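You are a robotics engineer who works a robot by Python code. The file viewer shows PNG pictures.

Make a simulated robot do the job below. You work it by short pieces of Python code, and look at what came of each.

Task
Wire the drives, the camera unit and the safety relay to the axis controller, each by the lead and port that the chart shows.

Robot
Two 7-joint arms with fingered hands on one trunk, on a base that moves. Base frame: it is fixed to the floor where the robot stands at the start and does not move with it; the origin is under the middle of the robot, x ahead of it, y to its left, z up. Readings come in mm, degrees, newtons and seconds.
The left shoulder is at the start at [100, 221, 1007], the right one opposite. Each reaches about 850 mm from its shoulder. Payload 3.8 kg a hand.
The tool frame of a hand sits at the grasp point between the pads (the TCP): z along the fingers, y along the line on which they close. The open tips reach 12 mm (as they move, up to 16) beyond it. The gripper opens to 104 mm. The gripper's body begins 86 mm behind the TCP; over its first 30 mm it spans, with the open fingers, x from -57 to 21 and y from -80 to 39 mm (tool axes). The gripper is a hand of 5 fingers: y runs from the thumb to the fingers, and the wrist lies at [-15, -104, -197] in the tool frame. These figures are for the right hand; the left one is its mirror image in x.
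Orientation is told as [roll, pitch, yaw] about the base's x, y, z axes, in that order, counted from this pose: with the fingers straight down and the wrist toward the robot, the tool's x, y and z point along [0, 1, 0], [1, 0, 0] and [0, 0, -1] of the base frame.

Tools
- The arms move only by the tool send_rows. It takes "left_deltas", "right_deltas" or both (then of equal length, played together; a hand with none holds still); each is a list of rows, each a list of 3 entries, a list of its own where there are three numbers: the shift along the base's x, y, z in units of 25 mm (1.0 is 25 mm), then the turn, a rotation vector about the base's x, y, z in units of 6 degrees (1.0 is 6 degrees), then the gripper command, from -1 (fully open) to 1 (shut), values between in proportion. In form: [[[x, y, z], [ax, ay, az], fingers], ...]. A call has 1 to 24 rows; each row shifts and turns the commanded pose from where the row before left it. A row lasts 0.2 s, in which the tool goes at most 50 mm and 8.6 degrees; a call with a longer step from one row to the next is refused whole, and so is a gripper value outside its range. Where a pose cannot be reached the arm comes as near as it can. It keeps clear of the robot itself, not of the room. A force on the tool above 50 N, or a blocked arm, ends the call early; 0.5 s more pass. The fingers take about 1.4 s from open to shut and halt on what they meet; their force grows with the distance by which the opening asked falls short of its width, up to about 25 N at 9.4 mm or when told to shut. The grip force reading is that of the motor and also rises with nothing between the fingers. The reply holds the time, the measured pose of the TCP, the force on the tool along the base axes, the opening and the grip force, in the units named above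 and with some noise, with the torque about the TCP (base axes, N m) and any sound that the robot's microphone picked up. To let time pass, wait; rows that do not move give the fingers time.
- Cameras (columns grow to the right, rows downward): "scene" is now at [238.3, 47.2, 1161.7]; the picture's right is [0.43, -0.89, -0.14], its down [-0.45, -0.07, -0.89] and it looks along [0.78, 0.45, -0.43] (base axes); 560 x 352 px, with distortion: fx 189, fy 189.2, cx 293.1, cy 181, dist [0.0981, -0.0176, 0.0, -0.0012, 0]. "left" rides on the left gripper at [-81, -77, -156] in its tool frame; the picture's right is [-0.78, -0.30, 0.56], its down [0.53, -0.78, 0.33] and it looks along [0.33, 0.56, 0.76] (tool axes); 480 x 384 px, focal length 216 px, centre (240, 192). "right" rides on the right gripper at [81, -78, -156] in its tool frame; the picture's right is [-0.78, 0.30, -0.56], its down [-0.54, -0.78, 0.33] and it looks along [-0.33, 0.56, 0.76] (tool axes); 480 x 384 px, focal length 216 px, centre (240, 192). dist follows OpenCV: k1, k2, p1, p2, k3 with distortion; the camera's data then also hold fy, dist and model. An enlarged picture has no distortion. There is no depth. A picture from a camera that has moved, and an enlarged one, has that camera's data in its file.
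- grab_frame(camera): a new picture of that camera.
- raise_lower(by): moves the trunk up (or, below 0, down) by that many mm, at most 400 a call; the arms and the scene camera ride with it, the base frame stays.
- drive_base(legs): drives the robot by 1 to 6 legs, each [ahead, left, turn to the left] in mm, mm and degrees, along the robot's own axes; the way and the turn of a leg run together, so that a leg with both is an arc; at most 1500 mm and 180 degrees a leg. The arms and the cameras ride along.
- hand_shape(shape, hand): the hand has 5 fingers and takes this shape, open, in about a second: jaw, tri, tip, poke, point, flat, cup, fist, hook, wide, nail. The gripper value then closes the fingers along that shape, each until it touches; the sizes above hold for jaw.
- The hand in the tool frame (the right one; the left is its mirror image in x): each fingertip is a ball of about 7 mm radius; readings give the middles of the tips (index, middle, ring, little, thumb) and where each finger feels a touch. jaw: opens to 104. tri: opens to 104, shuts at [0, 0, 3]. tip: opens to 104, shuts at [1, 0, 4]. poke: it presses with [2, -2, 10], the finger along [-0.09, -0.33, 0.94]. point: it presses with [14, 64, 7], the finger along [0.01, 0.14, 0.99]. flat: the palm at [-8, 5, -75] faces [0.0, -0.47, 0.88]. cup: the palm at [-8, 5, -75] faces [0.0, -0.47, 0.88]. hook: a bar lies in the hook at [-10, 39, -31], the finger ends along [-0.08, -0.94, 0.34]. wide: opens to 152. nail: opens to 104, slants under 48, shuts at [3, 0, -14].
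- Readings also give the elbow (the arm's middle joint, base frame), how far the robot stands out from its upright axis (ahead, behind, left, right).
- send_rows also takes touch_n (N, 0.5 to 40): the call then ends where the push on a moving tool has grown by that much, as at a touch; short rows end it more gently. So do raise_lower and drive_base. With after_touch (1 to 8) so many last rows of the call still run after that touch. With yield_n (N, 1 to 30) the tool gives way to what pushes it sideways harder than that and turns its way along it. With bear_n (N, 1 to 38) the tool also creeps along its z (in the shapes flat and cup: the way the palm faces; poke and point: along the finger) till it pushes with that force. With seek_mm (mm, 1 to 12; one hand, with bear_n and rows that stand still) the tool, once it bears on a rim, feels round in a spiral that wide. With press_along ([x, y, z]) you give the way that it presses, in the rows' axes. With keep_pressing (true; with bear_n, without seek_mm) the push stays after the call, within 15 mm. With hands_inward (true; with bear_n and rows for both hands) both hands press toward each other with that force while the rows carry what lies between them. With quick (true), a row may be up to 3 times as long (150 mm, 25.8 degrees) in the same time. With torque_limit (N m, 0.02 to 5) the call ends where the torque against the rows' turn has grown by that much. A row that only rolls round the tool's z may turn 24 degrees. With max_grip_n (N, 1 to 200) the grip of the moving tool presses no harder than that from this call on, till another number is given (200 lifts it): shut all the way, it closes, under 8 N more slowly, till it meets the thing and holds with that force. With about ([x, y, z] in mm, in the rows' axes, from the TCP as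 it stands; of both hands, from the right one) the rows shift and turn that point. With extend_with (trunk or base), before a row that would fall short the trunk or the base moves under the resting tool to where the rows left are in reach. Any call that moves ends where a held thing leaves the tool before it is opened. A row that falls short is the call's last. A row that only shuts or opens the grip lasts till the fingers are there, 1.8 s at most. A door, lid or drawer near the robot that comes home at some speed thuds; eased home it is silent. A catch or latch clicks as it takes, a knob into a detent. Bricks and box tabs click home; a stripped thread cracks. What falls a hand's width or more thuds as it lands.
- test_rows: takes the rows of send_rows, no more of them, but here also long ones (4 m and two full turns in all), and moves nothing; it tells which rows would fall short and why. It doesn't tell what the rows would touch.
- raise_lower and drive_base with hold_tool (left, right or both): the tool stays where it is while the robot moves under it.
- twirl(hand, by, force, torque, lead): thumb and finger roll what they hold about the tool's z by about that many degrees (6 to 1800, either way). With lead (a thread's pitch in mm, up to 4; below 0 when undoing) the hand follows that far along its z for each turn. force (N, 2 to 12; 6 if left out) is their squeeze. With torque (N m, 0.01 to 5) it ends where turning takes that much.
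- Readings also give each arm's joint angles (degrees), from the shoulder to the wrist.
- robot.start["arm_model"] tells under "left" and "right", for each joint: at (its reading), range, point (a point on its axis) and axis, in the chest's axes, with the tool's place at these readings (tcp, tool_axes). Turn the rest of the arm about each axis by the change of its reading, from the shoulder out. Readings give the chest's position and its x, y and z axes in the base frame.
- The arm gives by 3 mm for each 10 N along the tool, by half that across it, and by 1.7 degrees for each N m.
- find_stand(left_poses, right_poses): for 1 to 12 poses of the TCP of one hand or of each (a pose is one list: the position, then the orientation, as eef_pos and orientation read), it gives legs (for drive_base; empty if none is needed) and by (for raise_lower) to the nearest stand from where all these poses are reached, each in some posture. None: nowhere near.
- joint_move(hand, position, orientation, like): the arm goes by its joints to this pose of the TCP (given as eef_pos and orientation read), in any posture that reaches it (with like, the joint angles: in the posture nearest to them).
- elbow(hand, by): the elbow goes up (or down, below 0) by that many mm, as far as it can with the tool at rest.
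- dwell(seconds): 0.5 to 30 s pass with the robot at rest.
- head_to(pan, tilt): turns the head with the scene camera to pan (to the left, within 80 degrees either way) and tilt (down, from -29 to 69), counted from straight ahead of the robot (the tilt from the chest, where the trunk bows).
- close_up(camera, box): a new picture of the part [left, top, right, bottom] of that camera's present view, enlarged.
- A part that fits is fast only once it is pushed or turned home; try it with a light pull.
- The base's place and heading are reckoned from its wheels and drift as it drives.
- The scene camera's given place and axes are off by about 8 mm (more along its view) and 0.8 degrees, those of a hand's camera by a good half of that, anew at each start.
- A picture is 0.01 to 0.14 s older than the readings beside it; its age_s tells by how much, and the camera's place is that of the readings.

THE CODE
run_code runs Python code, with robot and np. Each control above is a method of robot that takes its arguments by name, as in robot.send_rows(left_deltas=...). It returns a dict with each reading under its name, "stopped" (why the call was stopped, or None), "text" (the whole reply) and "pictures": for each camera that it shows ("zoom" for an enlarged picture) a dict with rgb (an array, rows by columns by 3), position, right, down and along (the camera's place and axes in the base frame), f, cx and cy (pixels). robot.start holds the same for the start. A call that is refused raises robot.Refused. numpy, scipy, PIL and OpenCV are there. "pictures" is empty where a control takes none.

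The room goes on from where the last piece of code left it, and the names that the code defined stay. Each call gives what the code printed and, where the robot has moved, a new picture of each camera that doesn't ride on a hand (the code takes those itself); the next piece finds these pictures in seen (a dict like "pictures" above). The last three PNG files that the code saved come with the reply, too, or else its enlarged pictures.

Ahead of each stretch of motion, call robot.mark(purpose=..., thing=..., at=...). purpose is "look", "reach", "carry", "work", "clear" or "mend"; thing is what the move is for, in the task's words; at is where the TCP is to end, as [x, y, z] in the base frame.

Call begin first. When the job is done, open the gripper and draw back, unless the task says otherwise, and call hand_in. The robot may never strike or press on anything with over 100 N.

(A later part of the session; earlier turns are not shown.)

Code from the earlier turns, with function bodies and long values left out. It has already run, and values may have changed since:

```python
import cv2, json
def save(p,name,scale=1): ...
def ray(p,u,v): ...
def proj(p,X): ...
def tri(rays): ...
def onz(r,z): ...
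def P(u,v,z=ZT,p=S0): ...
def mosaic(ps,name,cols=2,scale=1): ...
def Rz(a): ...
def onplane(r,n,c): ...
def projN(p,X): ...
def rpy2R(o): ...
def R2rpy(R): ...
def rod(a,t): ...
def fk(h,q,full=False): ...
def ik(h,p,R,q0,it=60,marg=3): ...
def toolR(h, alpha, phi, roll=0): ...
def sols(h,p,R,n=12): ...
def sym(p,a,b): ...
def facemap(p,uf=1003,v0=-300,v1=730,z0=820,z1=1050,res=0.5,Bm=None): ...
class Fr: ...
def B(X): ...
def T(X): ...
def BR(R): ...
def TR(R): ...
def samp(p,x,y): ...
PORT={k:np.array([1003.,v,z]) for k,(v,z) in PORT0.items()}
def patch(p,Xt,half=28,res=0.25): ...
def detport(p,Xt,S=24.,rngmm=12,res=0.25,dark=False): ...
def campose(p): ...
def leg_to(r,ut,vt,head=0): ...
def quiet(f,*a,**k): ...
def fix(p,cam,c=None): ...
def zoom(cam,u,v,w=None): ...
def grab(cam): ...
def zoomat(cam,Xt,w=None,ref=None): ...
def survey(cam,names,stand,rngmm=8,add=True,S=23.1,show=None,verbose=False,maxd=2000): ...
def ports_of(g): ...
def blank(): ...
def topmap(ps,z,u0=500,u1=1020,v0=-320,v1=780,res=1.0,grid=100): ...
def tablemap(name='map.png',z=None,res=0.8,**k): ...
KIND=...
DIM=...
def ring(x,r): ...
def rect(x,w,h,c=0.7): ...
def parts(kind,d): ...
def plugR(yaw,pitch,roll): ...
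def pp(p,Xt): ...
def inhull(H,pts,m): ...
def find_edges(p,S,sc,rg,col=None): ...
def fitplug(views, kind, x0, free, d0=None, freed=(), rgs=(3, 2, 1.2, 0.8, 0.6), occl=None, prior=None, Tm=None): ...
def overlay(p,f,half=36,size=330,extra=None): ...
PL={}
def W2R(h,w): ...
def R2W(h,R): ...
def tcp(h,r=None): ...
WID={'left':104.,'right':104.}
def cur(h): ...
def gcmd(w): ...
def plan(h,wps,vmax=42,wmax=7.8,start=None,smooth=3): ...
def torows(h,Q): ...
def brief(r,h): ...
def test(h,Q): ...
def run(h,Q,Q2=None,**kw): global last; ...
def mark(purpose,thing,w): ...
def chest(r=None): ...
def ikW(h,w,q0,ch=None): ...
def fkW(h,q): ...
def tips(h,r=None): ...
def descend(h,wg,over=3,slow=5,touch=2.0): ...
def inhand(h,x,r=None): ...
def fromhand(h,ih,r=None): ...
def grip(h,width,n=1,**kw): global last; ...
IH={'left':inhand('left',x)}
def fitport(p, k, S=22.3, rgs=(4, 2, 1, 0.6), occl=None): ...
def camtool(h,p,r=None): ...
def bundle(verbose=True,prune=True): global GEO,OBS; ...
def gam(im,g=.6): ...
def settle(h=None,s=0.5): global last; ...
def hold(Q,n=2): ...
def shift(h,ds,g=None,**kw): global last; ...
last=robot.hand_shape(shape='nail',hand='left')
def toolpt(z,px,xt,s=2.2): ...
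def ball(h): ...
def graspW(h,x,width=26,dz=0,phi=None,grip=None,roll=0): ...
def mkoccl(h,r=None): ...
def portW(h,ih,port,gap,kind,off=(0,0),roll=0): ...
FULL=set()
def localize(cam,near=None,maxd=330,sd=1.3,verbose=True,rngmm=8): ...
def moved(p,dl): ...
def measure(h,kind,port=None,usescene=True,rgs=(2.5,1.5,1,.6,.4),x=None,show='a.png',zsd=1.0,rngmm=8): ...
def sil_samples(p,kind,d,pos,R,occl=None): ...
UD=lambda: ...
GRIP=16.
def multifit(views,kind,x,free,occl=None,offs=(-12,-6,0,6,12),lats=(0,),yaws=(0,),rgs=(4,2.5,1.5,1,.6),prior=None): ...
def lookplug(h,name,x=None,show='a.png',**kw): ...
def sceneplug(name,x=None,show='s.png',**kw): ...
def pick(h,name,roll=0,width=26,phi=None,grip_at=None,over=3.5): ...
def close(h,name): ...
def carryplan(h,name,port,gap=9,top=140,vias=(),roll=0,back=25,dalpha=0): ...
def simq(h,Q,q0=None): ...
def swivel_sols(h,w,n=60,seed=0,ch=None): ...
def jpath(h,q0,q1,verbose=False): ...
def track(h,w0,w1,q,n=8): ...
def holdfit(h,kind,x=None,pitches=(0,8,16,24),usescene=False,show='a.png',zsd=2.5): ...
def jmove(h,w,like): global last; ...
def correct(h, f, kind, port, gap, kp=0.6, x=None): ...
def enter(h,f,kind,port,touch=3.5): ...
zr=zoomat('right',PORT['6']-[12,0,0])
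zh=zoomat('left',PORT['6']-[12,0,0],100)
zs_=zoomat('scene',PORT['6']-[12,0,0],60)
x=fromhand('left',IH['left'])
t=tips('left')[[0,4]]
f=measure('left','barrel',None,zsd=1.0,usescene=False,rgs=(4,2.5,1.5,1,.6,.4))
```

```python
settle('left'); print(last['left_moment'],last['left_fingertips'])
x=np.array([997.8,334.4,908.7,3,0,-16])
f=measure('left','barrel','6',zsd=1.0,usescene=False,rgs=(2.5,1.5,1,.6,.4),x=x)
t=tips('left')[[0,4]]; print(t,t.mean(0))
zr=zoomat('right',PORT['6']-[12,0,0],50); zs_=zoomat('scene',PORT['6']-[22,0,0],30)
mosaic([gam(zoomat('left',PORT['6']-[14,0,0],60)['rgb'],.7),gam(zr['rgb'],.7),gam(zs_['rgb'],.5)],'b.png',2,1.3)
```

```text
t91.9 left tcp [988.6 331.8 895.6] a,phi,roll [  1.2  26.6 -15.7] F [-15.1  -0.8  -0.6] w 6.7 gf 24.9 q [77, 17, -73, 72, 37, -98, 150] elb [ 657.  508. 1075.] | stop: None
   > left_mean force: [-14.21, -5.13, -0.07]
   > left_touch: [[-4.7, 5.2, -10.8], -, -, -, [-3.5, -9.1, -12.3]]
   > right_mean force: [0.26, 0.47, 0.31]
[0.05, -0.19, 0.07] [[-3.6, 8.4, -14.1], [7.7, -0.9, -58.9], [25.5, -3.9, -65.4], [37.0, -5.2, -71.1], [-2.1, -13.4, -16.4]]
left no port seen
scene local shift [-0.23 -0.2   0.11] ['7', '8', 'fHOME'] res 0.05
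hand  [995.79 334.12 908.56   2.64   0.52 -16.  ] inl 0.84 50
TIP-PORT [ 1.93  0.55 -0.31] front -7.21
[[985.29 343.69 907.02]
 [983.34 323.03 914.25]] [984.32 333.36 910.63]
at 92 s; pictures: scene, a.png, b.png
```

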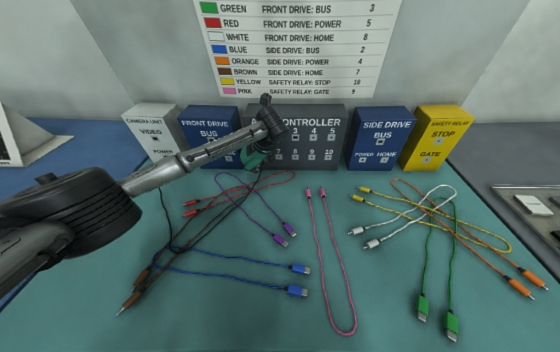

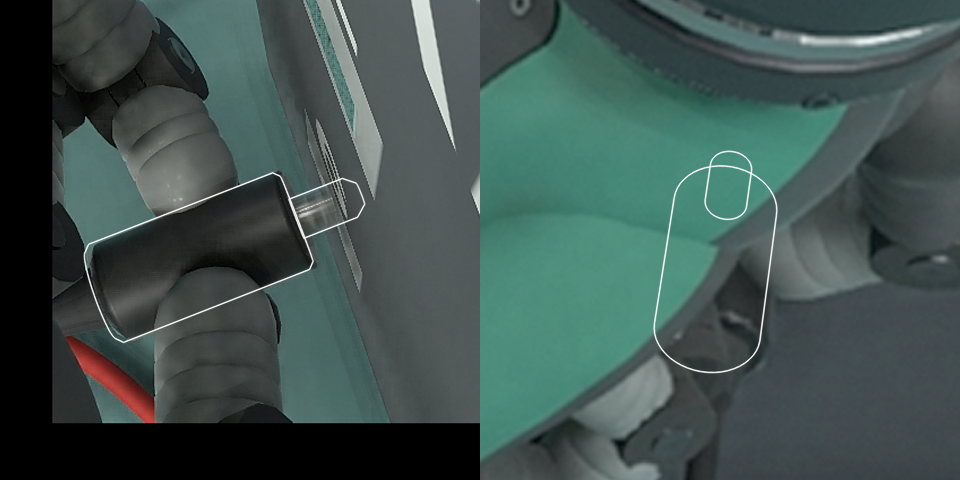

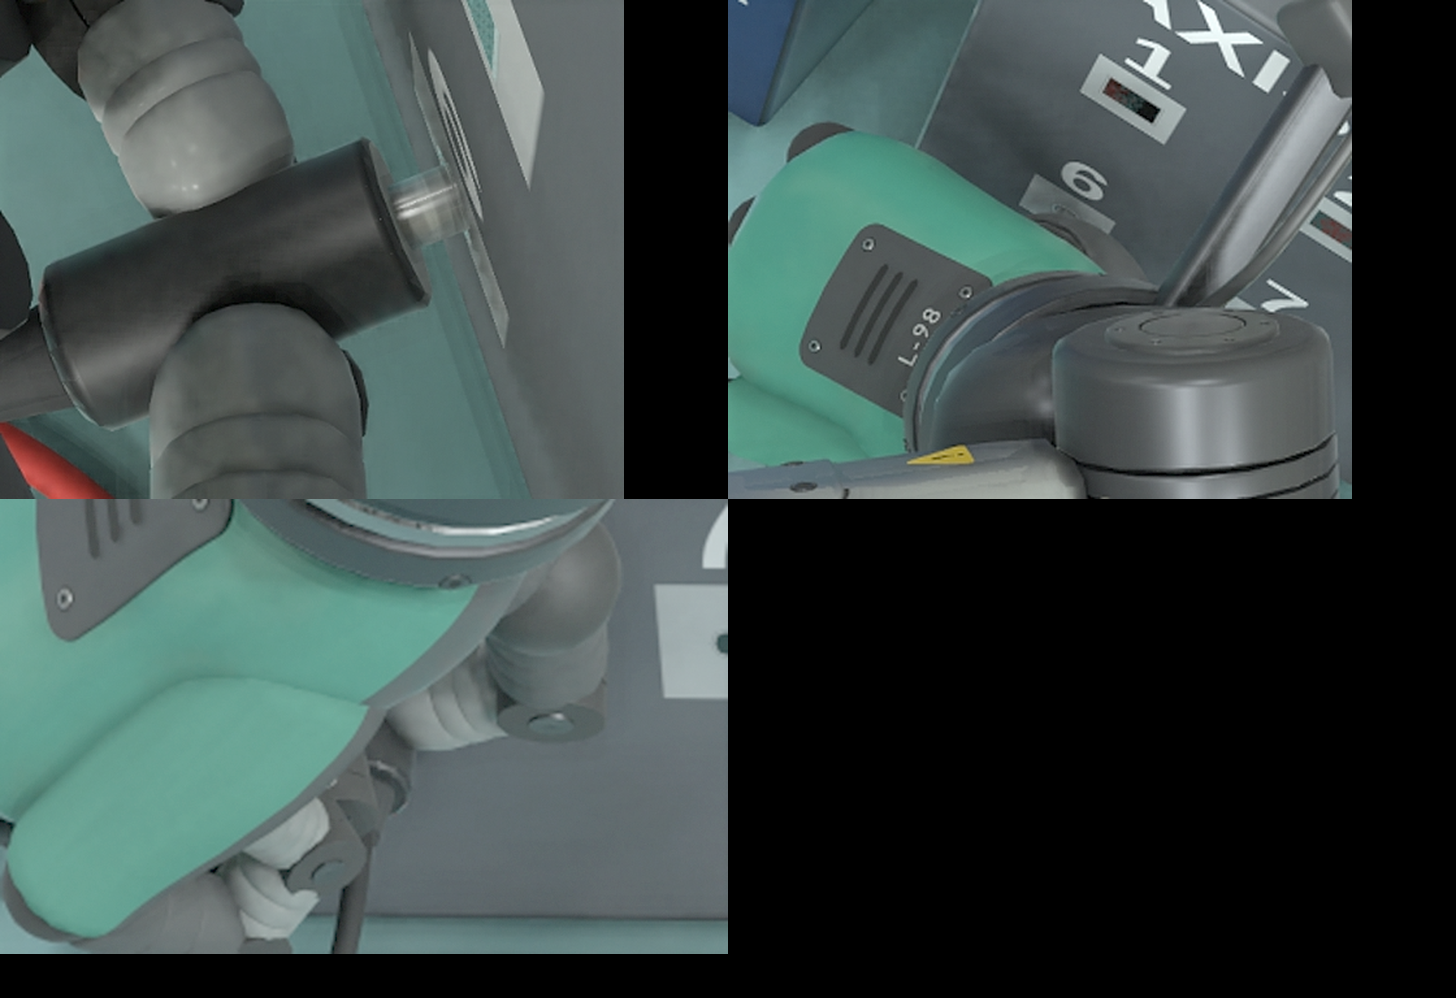

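```python
zh=zoomat('left',[985,334,909],66); oc=mkoccl('left'); ims=[]
def drawplug(p,kind,x,half=19,size=560,g=.55,d=None):
    d=DIM[kind] if d is None else d; R=plugR(*x[3:]); c=pp(p,x[:3]-R[:,0]*11); sc=p['f']/((B(x[:3])-p['position'])@p['along'])
    k=size/(2*half*sc); M=np.array([[k,0,size/2-k*(c[0]-.5)],[0,k,size/2-k*(c[1]-.5)]])
    im=gam(cv2.warpAffine(p['rgb'],M,(size,size),flags=cv2.INTER_CUBIC),g).copy(); cam=R.T@(T(p['position'])-x[:3])
    for xx,rr in((-.8,d[1]/2),(-d[0]+.8,d[1]/2),(0,d[4]/2)):
        a=ring(xx,rr); vis=(a[:,1:]@cam[1:])>0
        for q in (pp(p,x[:3]+a[vis]@R.T)-c)*k+size/2: cv2.circle(im,tuple(np.round(q*16).astype(int)),16,(255,0,0),-1,cv2.LINE_AA,4)
    return im
for pit in (0,5,10,15):
    x=f['x'].copy(); x[4]=pit
    g_=fitplug([zh],'barrel',x,[0,1,2,3],rgs=(1.5,1,.6,.4),occl=oc); print(pit,g_['x'],g_['inl'],g_['n'])
    ims.append(drawplug(zh,'barrel',g_['x']))
mosaic(ims,'a.png',2)
```

```text
0 [995.83 334.57 905.6    2.96   0.   -16.  ] 0.8846153846153846 52
5 [995.8  334.42 906.6    2.19   5.   -16.  ] 0.8627450980392157 51
10 [995.55 334.47 906.29   1.21  10.   -16.  ] 0.8823529411764706 51
15 [995.41 334.14 908.26   0.5   15.   -16.  ] 0.8888888888888888 45
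at 92 s; pictures: a.png
```

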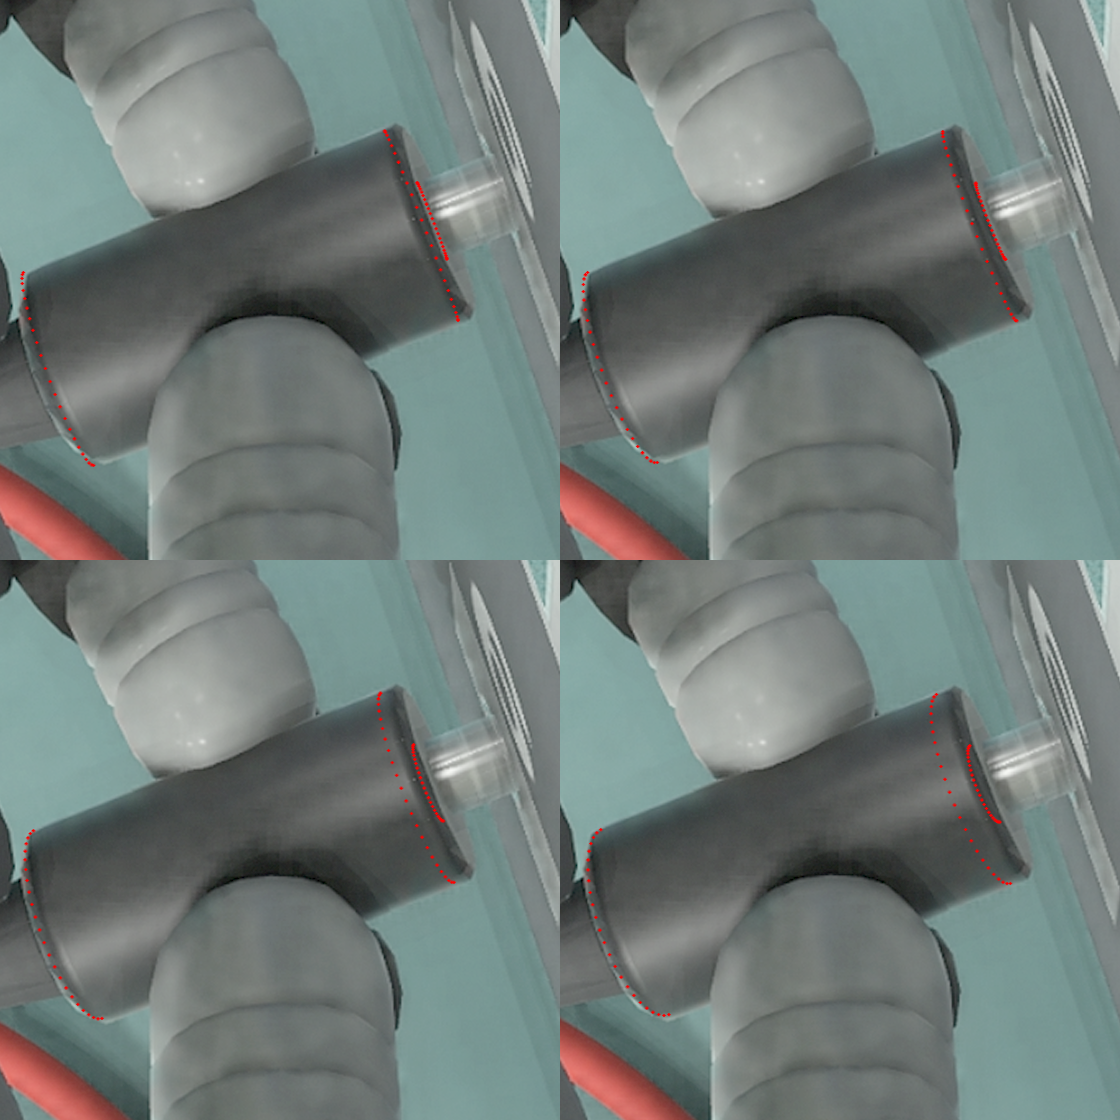

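```python
shift('left',[[-1.3,0.2,1.],[-1.3,0.2,1.],[0,0,1.],[0,0,0],[0,0,0],[0,0,0]])
zh=zoomat('left',[985,334,909],66); oc=mkoccl('left'); ims=[]
for pit in (0,4):
    x=f['x'].copy(); x[4]=pit
    g_=fitplug([zh],'barrel',x,[0,1,2,3],rgs=(3,1.5,1,.6,.4),occl=oc); print(pit,g_['x'],g_['inl'],g_['n'])
    ims.append(drawplug(zh,'barrel',g_['x']))
mosaic(ims,'a.png',2)
```

```text
t93.2 left tcp [989.2 331.6 896.8] a,phi,roll [  1.3  26.4 -15.6] F [-11.1   0.3  -3.7] w 6.6 gf 24.8 q [77, 18, -73, 72, 37, -98, 150] elb [ 658.  509. 1076.] | stop: None
   > left_mean force: [-9.84, -4.04, -3.74]
   > left_touch: [[-4.6, 5.1, -11.3], -, -, -, [-2.4, -7.9, -13.0]]
   > right_mean force: [-0.06, -0.06, -0.09]
   > left joints allow a turn about the tool's z of: [360.0, -60.0]
0 [998.33 335.2  905.75   1.31   0.   -16.  ] 0.9090909090909091 44
4 [998.32 335.1  906.48   0.75   4.   -16.  ] 0.9555555555555556 45
at 93 s; pictures: scene, a.png
```

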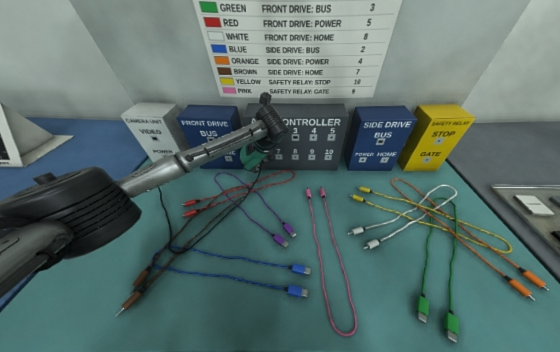

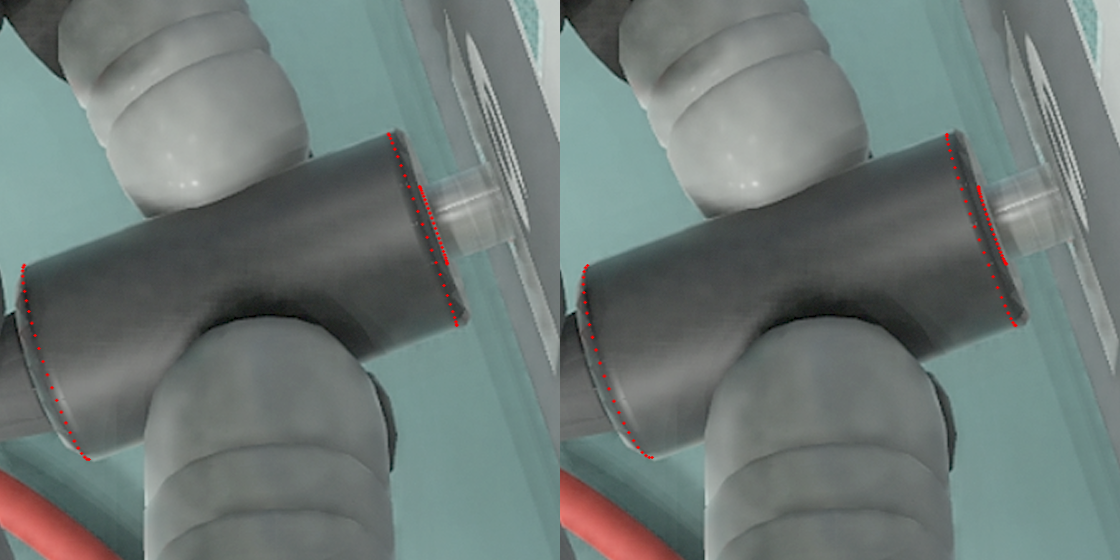

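```python
shift('left',[[0,0,0.3]]*2+[[0,0,0]]*5,bear_n=17,press_along=UD())
zh=zoomat('left',[989,334,909],66); x=g_['x'].copy(); x[0]+=3
g_=multifit([zh],'barrel',x,[0,1,2,3],offs=(-3,0,3),rgs=(3,1.5,1,.6,.4),occl=mkoccl('left')); print(g_['x'],g_['inl'],g_['n'])
mosaic([drawplug(zh,'barrel',g_['x'])],'a.png',1)
```

```text
t94.9 left tcp [992.3 332.4 897. ] a,phi,roll [  1.2  26.4 -15.6] F [-14.2  -0.2  -2.5] w 6.6 gf 25.3 q [77, 17, -73, 71, 37, -98, 149] elb [ 659.  505. 1078.] | stop: None
   > left_mean force: [-10.45, -4.28, -2.71]
   > left_touch: [[-5.5, 5.0, -10.8], -, -, -, [-4.0, -8.4, -11.8]]
   > right_mean force: [-0.07, -0.14, 0.05]
   > left joints allow a turn about the tool's z of: [360.0, -50.0]
   > heard: snap
[1001.44  333.97  907.87    0.47    4.    -16.  ] 1.0 37
at 95 s; pictures: scene, a.png
```

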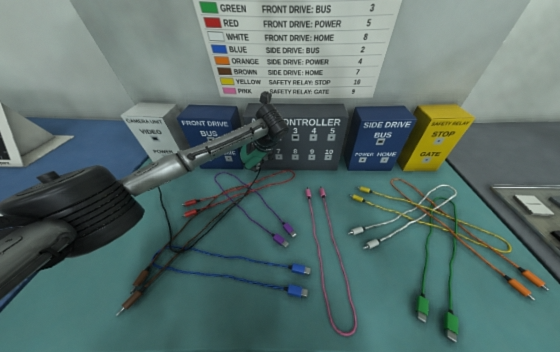

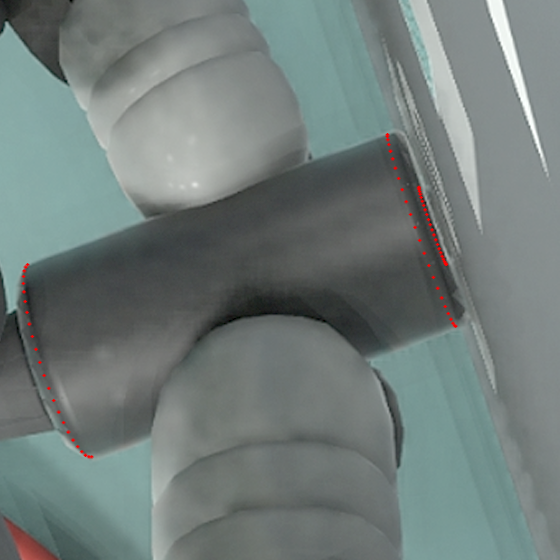

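```python
def pullcheck(h,n=6,F=2.5):
    u0=tcp(h)[0][0]
    shift(h,[[0,0,0]]*n,bear_n=F,press_along=(-np.array(UD())).tolist())
    du=tcp(h)[0][0]-u0; Fu=(Rz(Fr.th).T@np.array(last[h+'_force']))[0]; print('pull: hand moved %.1f, force %.1f'%(du,Fu)); return du,Fu
pullcheck('left',7); FULL.add('6')
save({'rgb':gam(zoomat('left',[989,334,909],70)['rgb'],.7)},'a.png',1)
CAMT={}
for h in('left','right'):
    g=grab(h); p,R=tcp(h); CAMT[h]=(R.T@(T(g['position'])-p),R.T@TR(np.array([g['right'],g['down'],g['along']]).T)); print(h,CAMT[h][0])
def camview(h,w,names):
    R=W2R(h,w); c=w[:3]+R@CAMT[h][0]; M=R@CAMT[h][1]; print('camera',c.round(0),'wrist',(w[:3]+R@[15 if h=='left' else -15,-104,-197]).round(0))
    print({k:(np.array([240,192])+216.3*(M.T@(PORT[k]-c))[:2]/(M.T@(PORT[k]-c))[2]).round(0).tolist() for k in names})
for w in ([900,480,1000,0,28,-70,26],[890,500,1010,0,28,-60,26],[890,520,1010,10,28,-75,26]):
    w=np.array(w,float); camview('left',w,['7','10','5','1','sHOME','GATE','STOP']); q,e=track('left',cur('left'),w,np.array(last['left_joint angles'])); print(q.round(0),e,fkW('left',q)[2][3].round(0))
```

```text
t96.5 left tcp [991.1 331.7 897.2] a,phi,roll [  1.1  26.4 -15.6] F [ 1.1 -1.3  0.2] w 6.1 gf 25.0 q [77, 18, -72, 73, 36, -98, 150] elb [ 659.  508. 1074.] | stop: None
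   > left_mean force: [0.82, -1.09, -1.47]
   > left_touch: [[-4.5, 5.6, -10.4], -, -, -, [-5.0, -8.5, -11.6]]
   > right_mean force: [-0.08, -0.16, -0.03]
   > left joints allow a turn about the tool's z of: [360.0, -60.0]
pull: hand moved -1.2, force 1.1
left [ -80.61  -74.04 -154.5 ]
right [  77.49  -77.43 -157.2 ]
camera [ 899.  618. 1129.] wrist [ 794.  601. 1155.]
{'7': [307.0, 256.0], '10': [309.0, 301.0], '5': [328.0, 338.0], '1': [332.0, 274.0], 'sHOME': [309.0, 330.0], 'GATE': [310.0, 347.0], 'STOP': [323.0, 375.0]}
[ 49.  66. -34. 102.  91. -71. 137.] 0.0821241774716495 [ 490.  706. 1084.]
camera [ 889.  614. 1161.] wrist [ 784.  593. 1184.]
{'7': [321.0, 279.0], '10': [328.0, 333.0], '5': [352.0, 374.0], '1': [347.0, 293.0], 'sHOME': [331.0, 372.0], 'GATE': [335.0, 395.0], 'STOP': [351.0, 430.0]}
[ 54.  69. -37. 105.  85. -77. 139.] 0.07569909327498672 [ 488.  711. 1102.]
camera [ 863.  667. 1127.] wrist [ 763.  634. 1154.]
{'7': [284.0, 263.0], '10': [277.0, 301.0], '5': [290.0, 334.0], '1': [307.0, 284.0], 'sHOME': [271.0, 325.0], 'GATE': [269.0, 340.0], 'STOP': [276.0, 364.0]}
[ 40.  77. -29. 106.  97. -61. 143.] 0.2895081044595462 [ 449.  725. 1112.]
at 97 s; pictures: scene, a.png
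```

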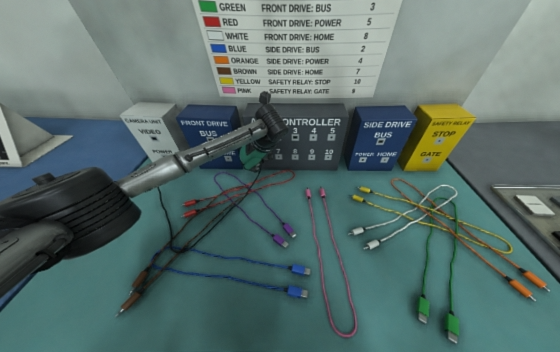

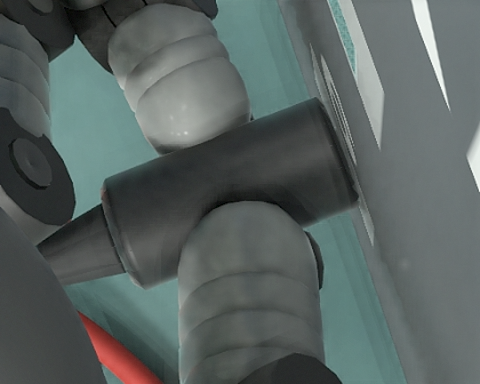

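```python
mark('clear','black lead plug',[910,470,1000])
grip('left',24)
f=sceneplug('pink1'); f=sceneplug('pink2')
wg=graspW('right',PL['pink1']); mark('reach','pink lead plug',wg)
last=robot.hand_shape(shape='nail',hand='right'); WID['right']=104
PARK={'left':np.array([910,470,1000,0,28,-72,26.]),'right':np.array([910,-25,1000,0,28,72,26.])}
c=cur('left'); a=c.copy(); a[:3]+=[-14,-4,24]; b=a.copy(); b[:3]=[945,370,980]; b[5]=-35
QL=plan('left',[a,b,PARK['left']],vmax=[12,25,25],wmax=6); test('left',QL)
wh=graspW('right',PL['pink1'],dz=32); w1=wh.copy(); w1[:3]=[840,100,1200]; w1[3]=45; w1[4]=12; w1[6]=50; w2=wh.copy(); w2[2]+=80; w2[0]-=8
QR=plan('right',[w1,w2,wh],vmax=[40,36,22]); test('right',QR); simq('right',QR); print(len(QL),len(QR))
```

```text
t98.0 left tcp [989.8 333.9 897. ] a,phi,roll [  1.4  26.5 -15.6] F [ 0.7 -0.4  0.2] w 24.8 gf 0.0 q [77, 18, -72, 73, 36, -98, 150] elb [ 658.  511. 1075.] | stop: None
   > left_mean force: [0.44, -0.42, -0.1]
   > right_mean force: [0.05, -0.02, -0.19]
   > left joints allow a turn about the tool's z of: [360.0, -60.0]
pink1 scene [899.91 183.05 857.05   5.87] inl 1.00 116
pink2 scene [904.17 139.44 857.05   5.96] inl 0.98 118
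every row is in reach
left fingertips at the last pose, as now bent (base frame): [[666.0, 759.0, 988.0], [637.0, 766.0, 1017.0], [619.0, 758.0, 1020.0], [607.0, 755.0, 1021.0], [669.0, 749.0, 1025.0]]
every row is in reach
right fingertips at the last pose, as now bent (base frame): [[775.0, 412.0, 876.0], [721.0, 455.0, 913.0], [704.0, 451.0, 912.0], [691.0, 447.0, 911.0], [725.0, 518.0, 876.0]]
0 [ 150.    5.  -76.   49.   92. -112.   46.] err 0.1 elbow [ 565.    7. 1405.]
4 [ 141.   24.  -80.   82.   91. -110.   77.] err 0.0 elbow [ 595.  -87. 1363.]
8 [ 131.   38.  -90.  105.   82. -107.  110.] err 0.0 elbow [ 604. -151. 1306.]
12 [ 119.   29.  -99.  108.   72. -105.  148.] err 0.0 elbow [ 648. -109. 1265.]
16 [  96.   16.  -98.   95.   54. -112.  169.] err 1.0 elbow [ 685.  -44. 1158.]
20 [  86.   14.  -97.   90.   44. -109.  169.] err 0.1 elbow [ 680.  -35. 1107.]
15 21
at 99 s; pictures: scene, s.png
```

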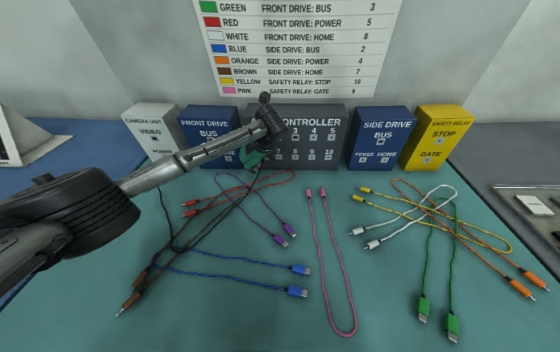

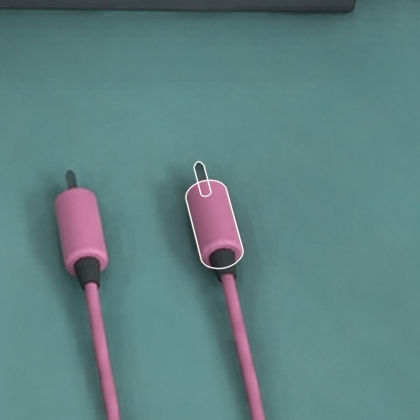

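```python
run('right',hold(QR,3),QL)
print(last['right_fingertips'])
for h in('left','right'): print(h,list(survey(h,[k for k in PORT if k not in FULL],1,S=22.3,verbose=(h=='right'),maxd=900,rngmm=9)))
bundle()
f=lookplug('right','pink1',offs=(0,))
save(grab('left'),'L.png',1.6)
```

```text
t103.7 right tcp [888.2 182.2 878.3] a,phi,roll [ 5.9 27.8 -0.1] F [0.1 0.6 0.5] w 27.8 gf 0.1 q [91, 13, -103, 90, 51, -106, 172] elb [ 683.  -30. 1132.] | stop: None
   > left_mean force: [-0.29, -0.09, 0.17]
   > right_mean force: [0.29, -0.14, 0.17]
   > left joints allow a turn about the tool's z of: [360.0, -70.0]
   > right joints allow a turn about the tool's z of: [10.0, -360.0]
t103.7 left tcp [ 908.8  469.7 1002.3] a,phi,roll [ -0.5  28.8 -71.9] F [ 0.1 -0.4 -1.3] w 26.1 gf 0.1 q [47, 62, -30, 101, 89, -73, 138] elb [ 501.  696. 1067.] | stop: None
   > left_mean force: [-0.29, -0.09, 0.17]
   > right_mean force: [0.29, -0.14, 0.17]
   > left joints allow a turn about the tool's z of: [360.0, -70.0]
   > right joints allow a turn about the tool's z of: [10.0, -360.0]
[[2.2, 21.3, -13.7], [-8.9, -3.6, -47.1], [-25.0, -6.8, -55.1], [-36.1, -7.7, -61.5], [3.5, -21.0, -15.1]]
left ['fBUS', 'fPOW', 'fHOME', 'sBUS', 'sPOW', 'sHOME', '1', '2', '7', '3', '8', '4', '9', '5', '10']
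right sPOW [ 1.65 -0.54] w,h,q 22.3 22.1 20.3
right sHOME [ 1.67 -0.47] w,h,q 22.2 22.1 20.7
right GATE [ 1.77 -0.33] w,h,q 22.8 22.0 2.0
right 8 [ 1.15 -0.76] w,h,q 21.9 22.1 15.1
right 4 [ 1.24 -0.87] w,h,q 22.1 22.3 18.4
right 9 [ 1.2  -0.71] w,h,q 22.1 22.1 17.9
right 10 [ 1.33 -0.67] w,h,q 22.1 22.1 19.6
right ['sPOW', 'sHOME', 'GATE', '8', '4', '9', '10']
n 160 median 0.05 max 0.2 bad []
z [968.27 898.27 983.27 908.27] sd 0.19
scene [ 4.08 -1.    2.18  0.54 -0.19  0.04] sd [0.39 0.64 0.31 0.06 0.04 0.04]
left [ 2.39 -0.8   2.9   0.33  0.39  0.01] sd [0.29 0.19 0.21 0.03 0.03 0.03]
right [ 3.59  0.84 -0.29 -0.44 -0.33 -0.23] sd [0.28 0.23 0.23 0.03 0.03 0.03]
stand [ 18.79 -33.56   5.83] clean pose noise [0.31 0.2  0.17 0.02 0.06 0.02]
pink1 hand [900.84 183.9  857.05   5.48] inl 0.97 117
at 104 s; pictures: scene, a.png, L.png
```

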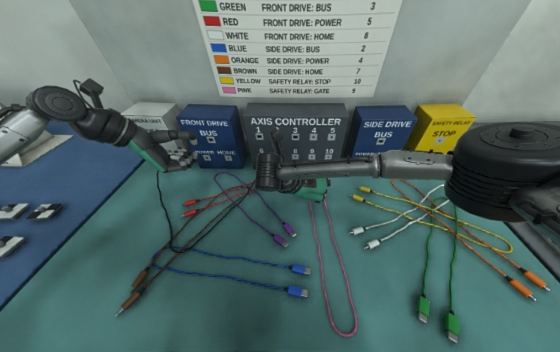

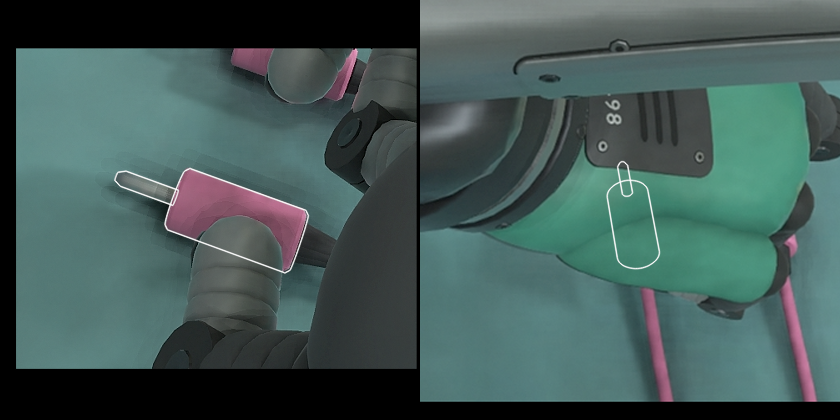

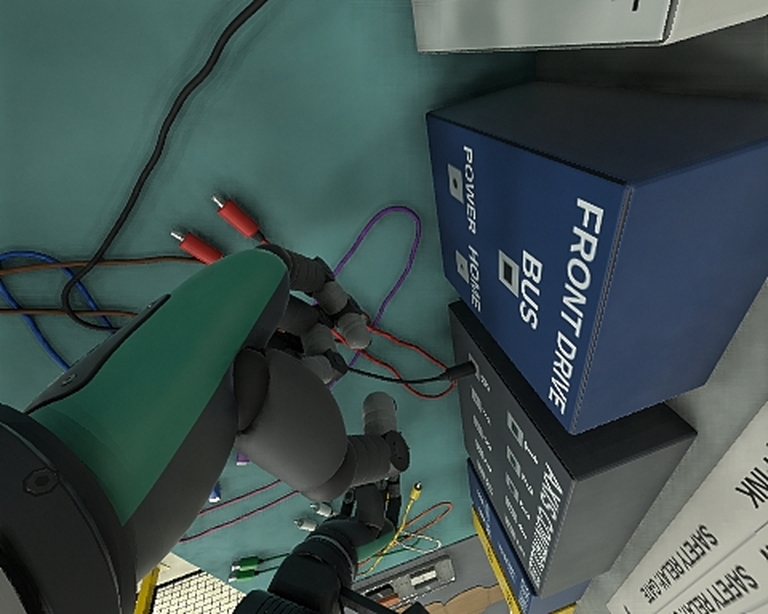

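```python
for k in('pink1','pink2'):
    X=PL[k][:3]; vs=[zoomat('right',X,90),zoomat('left',X)]
    f=fitplug(vs,'jack',PL[k],[0,1,2,3],rgs=(2.5,1.5,1,.6),occl=mkoccl('right')); print(f['x'],f['inl'],f['n'],f['sd'])
mosaic([overlay(v,f,size=400,half=45) for v in vs],'a.png',2)
def branch(h,w,n=16):
    ss=[q for q in swivel_sols(h,w,n) if q[5]<0]; ss.sort(key=lambda q:q[6]); lastq=None
    for q in ss:
        if lastq is None or abs(q[6]-lastq[6])>5: print('  ',q.round(0),fkW(h,q)[2][3].round(0)); lastq=q
for w in (graspW('right',PL['pink1']),np.array([990,169,897,0,26,0,0]),np.array([990,169,897,0,26,15,0]),np.array([990,-201,887,0,26,0,0])):
    print(w); branch('right',w,30)
```

```text
[901.28 182.79 854.21   5.75   0.     0.  ] 0.7247191011235955 178 [0.11 0.09 0.18 0.18]
[905.   141.26 858.14   5.61   0.     0.  ] 0.6442953020134228 149 [0.1  0.13 0.18 0.29]
[889.54 182.81 845.64   5.48  28.     0.    26.  ]
   [  25.  -20.  -27.   86.  -55. -100.  111.] [503. 115. 918.]
   [  31.  -12.  -35.   86.  -43. -107.  117.] [529.  79. 917.]
   [  37.   -4.  -44.   86.  -29. -112.  125.] [558.  44. 926.]
   [  73.   13.  -88.   86.   30. -112.  163.] [ 663.  -31. 1050.]
[990 169 897   0  26   0   0]
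   [  54.  -20.  -20.   57.  -43. -102.  117.] [ 609.  114. 1001.]
   [  57.  -13.  -32.   57.  -29. -106.  122.] [ 625.   87. 1006.]
   [  61.   -9.  -42.   57.  -17. -108.  127.] [ 637.   68. 1015.]
   [  74.    1.  -69.   57.   17. -108.  142.] [ 667.   30. 1062.]
   [  80.    2.  -80.   57.   29. -105.  148.] [ 676.   24. 1086.]
[990 169 897   0  26  15   0]
   [  50.  -20.  -12.   67.  -36. -100.  114.] [599. 110. 986.]
   [  53.  -10.  -26.   67.  -20. -104.  122.] [618.  70. 988.]
   [  57.   -3.  -36.   67.   -6. -106.  130.] [ 633.   39. 1000.]
   [  67.    6.  -55.   67.   17. -104.  142.] [ 657.   -1. 1034.]
   [  74.   10.  -67.   67.   29. -102.  148.] [ 668.  -17. 1061.]
[ 990 -201  887    0   26    0    0]
   [ 52. -15.  38.  79. -57. -68.  66.] [613.  64. 980.]
   [ 41.  16.   0.  79. -22. -87.  89.] [579. -75. 951.]
   [ 42.  24.  -9.  79. -13. -89.  96.] [ 575. -109.  962.]
   [ 44.  32. -19.  79.  -3. -90. 103.] [ 573. -141.  981.]
   [ 49.  40. -31.  79.   8. -90. 111.] [ 573. -171. 1008.]
   [ 53.  45. -41.  79.  15. -89. 117.] [ 574. -187. 1030.]
   [ 61.  49. -54.  79.  23. -87. 122.] [ 578. -201. 1057.]
   [-57. 144.  25.  79.  73. -56. 152.] [ 628. -156. 1248.]
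at 104 s; pictures: a.png
```

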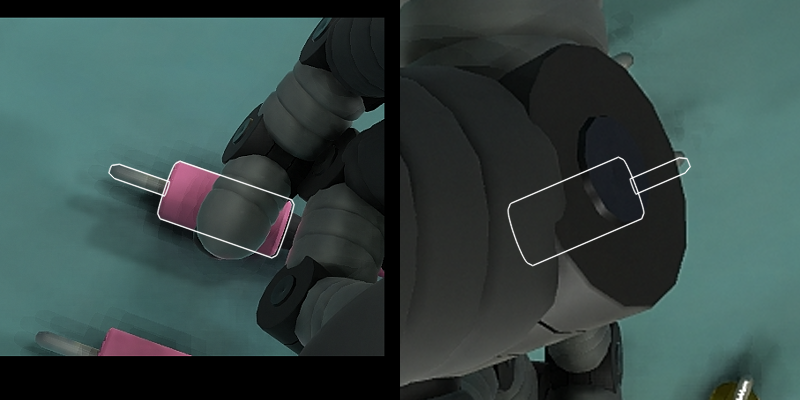

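```python
ZT=849.9
f=pick('right','pink1')
```

```text
t105.8 right tcp [890.5 182.9 853. ] a,phi,roll [ 5.4 28.3 -0.2] F [-0.  -0.4  0. ] w 26.5 gf 0.0 q [88, 12, -104, 87, 48, -105, 173] elb [ 680.  -25. 1111.] | stop: stopped in row 7 (right hand): the force on the tool changed by as much as was asked; the commanded pose now lies on the row's line, as far along as the tool got
   > right joints allow a turn about the tool's z of: [10.0, -360.0]
   > stopped in row 7 (right hand): the force on the tool changed by as much as was asked; the commanded pose now lies on the row's line, as far along as the tool got
ball heights [15.42 17.98]
NOT as expected: not closing
t106.3 right tcp [890.5 183.  853. ] a,phi,roll [ 5.4 28.3 -0.1] F [-0.3 -0.5  0.1] w 26.5 gf 0.2 q [88, 12, -104, 87, 48, -105, 173] elb [ 682.  -27. 1112.] | stop: None
   > left_mean force: [0.15, 0.27, -0.09]
   > right_mean force: [-0.18, 0.05, -0.45]
pink1 hand [900.18 185.22 856.75   5.79] inl 0.98 129
at 106 s; pictures: scene, a.png
```

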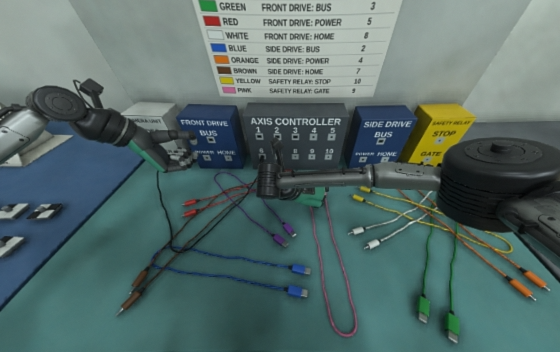

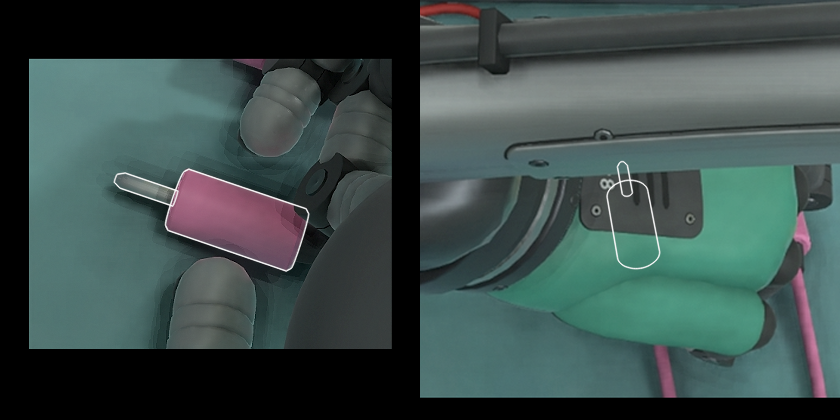

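```python
def pick(h,name,roll=0,width=26,phi=None,grip_at=None,over=3.5,touch=3.0):
    kind=KIND[name[:-1]]; x=PL[name]
    wg=graspW(h,x,width=width,roll=roll,phi=phi,grip=grip_at); c=cur(h); wg[3]+=360*np.round((c[3]-wg[3])/360)
    a=wg.copy(); a[2]+=min(17,max(c[2]-wg[2]-3,3.5)); b=wg.copy(); b[2]+=2
    Q=plan(h,[a,b],vmax=[6,4],wmax=4,smooth=2); n=int(round(2+over)); ex=np.repeat(b[None],n,0); ex[:,2]-=np.arange(1,n+1)
    run(h,np.r_[Q,ex],touch_n=touch)
    tz=tips(h)[[0,4],2]; print('ball heights',tz-ZT)
    if tz.mean()-ZT>10.5:
        print('NOT as expected: not closing'); settle(h); return lookplug(h,name,offs=(0,))
    return close(h,name)
f=pick('right','pink1')
```

```text
t108.5 right tcp [888.8 183.4 844.4] a,phi,roll [ 5.8 27.8 -0.1] F [-0.6 -0.1  1.4] w 26.4 gf 0.0 q [87, 12, -104, 87, 47, -104, 173] elb [ 683.  -23. 1106.] | stop: stopped in row 8 (right hand): the force on the tool changed by as much as was asked; the commanded pose now lies on the row's line, as far along as the tool got
   > right_touch: [[-2.3, 14.4, -6.8], [-12.2, 1.9, -24.1], -, -, -]
   > right joints allow a turn about the tool's z of: [10.0, -360.0]
   > stopped in row 8 (right hand): the force on the tool changed by as much as was asked; the commanded pose now lies on the row's line, as far along as the tool got
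ball heights [7.63 9.45]
t111.0 right tcp [888.5 183.8 843.5] a,phi,roll [ 5.8 27.9 -0.1] F [ 0.5 -0.1  2.2] w 7.9 gf 24.8 q [87, 12, -104, 86, 47, -104, 173] elb [ 683.  -23. 1106.] | stop: None
   > left_mean force: [-0.01, 0.18, -0.24]
   > right_mean force: [0.0, 0.35, 3.07]
   > right_touch: [[3.3, 6.1, -13.8], -, -, -, [4.5, -8.9, -14.3]]
   > right joints allow a turn about the tool's z of: [10.0, -360.0]
t111.5 right tcp [888.4 183.7 843.5] a,phi,roll [ 5.8 27.9 -0.1] F [ 0.8 -0.1  3.1] w 7.9 gf 24.6 q [87, 12, -104, 86, 47, -104, 173] elb [ 683.  -23. 1106.] | stop: None
   > left_mean force: [-0.1, -0.1, -0.27]
   > right_mean force: [0.69, 0.07, 2.69]
   > right_touch: [[2.4, 6.0, -14.4], -, -, -, [4.2, -7.8, -15.2]]
ball heights [7.82 8.76]
hand  [899.68 187.86 857.47   8.42   2.45   0.  ] inl 0.97 101
in hand [16.81 -2.93 -6.92] yaw rel 2.6
at 112 s; pictures: scene, a.png
```

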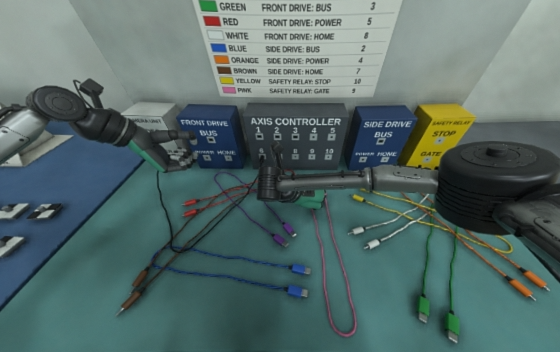

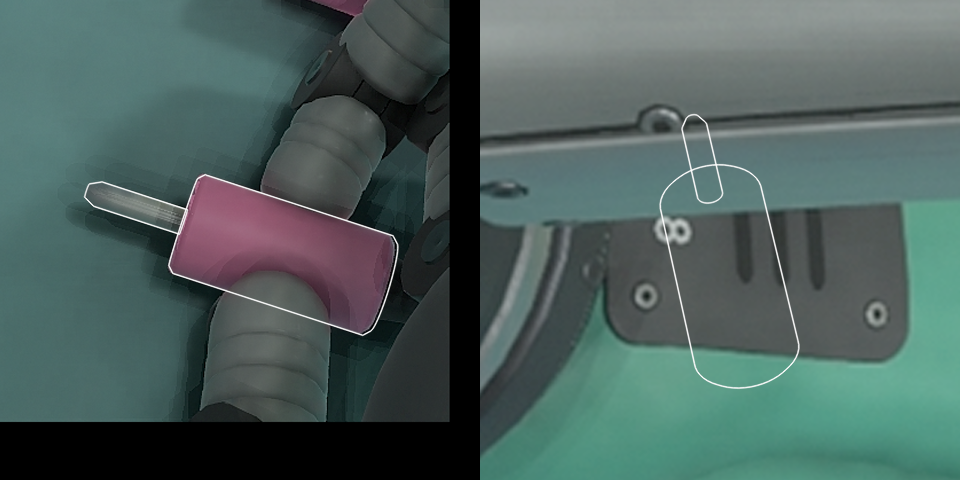

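```python
def other(h): return 'left' if h=='right' else 'right'
def measure(h,kind,port=None,views=('obs',),rgs=(2.5,1.5,1,.6,.4),x=None,show='a.png',zsd=1.5,usescene=None,psd=5):
    if usescene is not None: views=('scene',) if usescene else ()
    x=fromhand(h,IH[h]) if x is None else np.array(x,float); n=plugR(*x[3:])[:,0]
    zh=zoomat(h,x[:3]-n*2,90); oc=mkoccl(h); dh=np.zeros(3); oh={}
    if port: dh,oh=localize(h,PORT[port])
    vs=[]
    for v in views:
        cam=other(h) if v=='obs' else 'scene'; z=zoomat(cam,x[:3]-n*4,70 if cam=='scene' else 64)
        if port: ds,_=localize(cam,PORT[port],maxd=1200,sd=0.8); z=moved(z,ds-dh)
        vs.append(z)
    free=[0,1,2,3,4] if kind in('jack','barrel') else [0,1,2,3,4,5]
    prior=lambda xx,dd:np.r_[(xx[4]-x[4])/psd,(xx[5]-x[5])/3,((xx[:3]-plugR(*xx[3:])[:,0]*GRIP)-(x[:3]-n*GRIP))[2]/zsd]
    f=fitplug([zh],kind,x,free,rgs=rgs,occl=oc,prior=prior); print('hand ',f['x'],'inl %.2f'%f['inl'],f['n']); xh=f['x']
    if vs:
        f=fitplug([zh]+vs,kind,f['x'],free,rgs=(3,2,1.4,1.,.7,.5,.4),occl=oc,prior=prior); print('all  ',f['x'],'inl %.2f'%f['inl'],f['n'],'sd',f['sd'])
    f['xh']=xh
    if port:
        f['tip']=f['x'][:3]+dh+plugR(*f['x'][3:])[:,0]*DIM[kind][3]-PORT[port]; print('TIP-PORT',f['tip'],'front',(f['x'][0]+dh[0]-1003).round(2))
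    f['dh']=dh
    ims=[gam(overlay(z,f,size=480,half=32,extra='w' if WHITE else None),.8) for z in [zh]+vs]
    if show: mosaic(ims,show,len(ims))
    f['views']=[zh]+vs
    return f
WHITE=False
def carry(h,name,port,to,Q=None,**kw):
    kind=KIND[name[:-1]]; Q=carryplan(h,name,port,**kw) if Q is None else Q
    idx=np.round(np.linspace(0,len(Q)-1,min(25,len(Q)))).astype(int); t=robot.test_rows(**{h+'_deltas':torows(h,Q[idx])})
    if 'every row is in reach' not in t['text']: print(t['text']); return False
    mark('carry',name[:-1]+' lead plug to '+to,portW(h,IH[h],port,-DIM[kind][3],kind,roll=kw.get('roll',0)))
    run(h,hold(Q,3)); return True
x=f['x'].copy(); x[4]=3; IH['right']=inhand('right',x)
wp=portW('right',IH['right'],'9',12,'jack',roll=8); a=cur('right'); a[2]+=22; b=wp.copy(); b[0]-=22; b[2]+=2
if carry('right','pink1','9','controller port 9',Q=plan('right',[a,b,wp],vmax=[8,16,9])):
    f=measure('right','jack','9')
```

```text
t114.6 right tcp [964.2 168.1 894. ] a,phi,roll [-2.3 24.6  8.1] F [-0.5  0.3 -0.3] w 8.3 gf 11.1 q [90, 10, -95, 69, 54, -100, 162] elb [ 683.  -15. 1129.] | stop: None
   > left_mean force: [0.22, 0.0, -0.07]
   > right_mean force: [-0.12, -0.29, -0.54]
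   > right_touch: [[3.3, 4.9, -14.1], -, -, -, [3.1, -7.9, -13.8]]
   > right joints allow a turn about the tool's z of: [40.0, -360.0]
right local shift [-0.62 -0.97  0.73] ['9', '8', '10', '4', '5'] res 0.04
left local shift [ 0.8  -0.19 -0.02] ['9', '8', '10', '4', '3', '5'] res 0.07
hand  [978.2  168.46 906.34  -0.68   0.68   8.34] inl 0.96 105
all   [978.19 167.98 904.75  -1.05  -0.88   8.34] inl 0.94 189 sd [0.06 0.04 0.05 0.24 0.37]
TIP-PORT [-11.93  -2.24  -3.  ] front -25.43
at 115 s; pictures: scene, a.png
```

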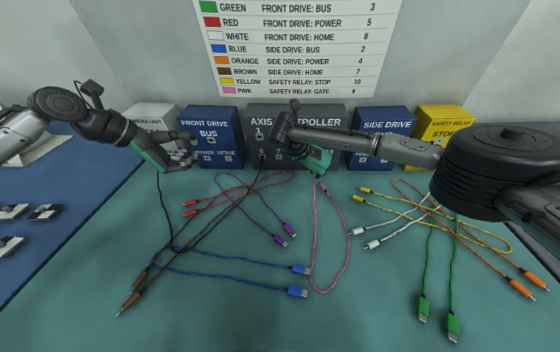

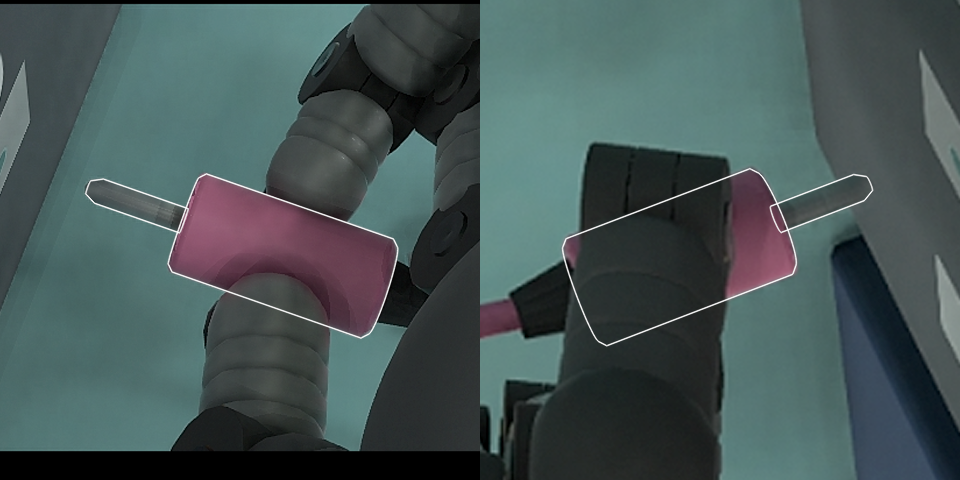

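```python
def approach(h,f,name,port,to,gap=3,views=('obs',)):
    kind=KIND[name[:-1]]; IH[h]=inhand(h,f['x'])
    w=correct(h,f,kind,port,gap,kp=1.0); w[3]+=360*np.round((cur(h)[3]-w[3])/360); print('step',w-cur(h))
    mark('work',name[:-1]+' lead plug into '+to,w[:3]+[gap+DIM[kind][3],0,0])
    run(h,hold(plan(h,[w],vmax=3.5,wmax=2),3))
    f=measure(h,kind,port,views=views,zsd=1.0,psd=2); IH[h]=inhand(h,f['x']); return f
f=approach('right',f,'pink1','9','controller port 9')
```

```text
step [9.1  1.73 2.57 1.18 0.89 0.02 0.  ]
t116.3 right tcp [973.8 169.3 895.8] a,phi,roll [-1.7 25.3  8.2] F [-0.4 -0.3 -0.1] w 8.3 gf 11.2 q [90, 9, -95, 67, 53, -98, 161] elb [ 687.  -12. 1132.] | stop: None
   > left_mean force: [0.06, -0.47, 0.04]
   > right_mean force: [-0.15, -0.25, -0.12]
   > right_touch: [[3.5, 5.5, -14.2], -, -, -, [3.6, -8.0, -13.9]]
   > right joints allow a turn about the tool's z of: [50.0, -360.0]
right local shift [-0.08 -1.66 -0.36] ['9', '8', '10', '4', '5'] res 0.04
left local shift [ 0.65 -0.13  0.09] ['9', '8', '10', '4', '3', '5'] res 0.08
hand  [986.62 170.18 908.15   0.05   1.68   8.43] inl 0.99 103
all   [986.54 170.3  908.56  -0.29   0.6    8.43] inl 0.90 185 sd [0.07 0.04 0.07 0.24 0.47]
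TIP-PORT [-3.04 -0.43  0.08] front -16.54
at 116 s; pictures: scene, a.png
```

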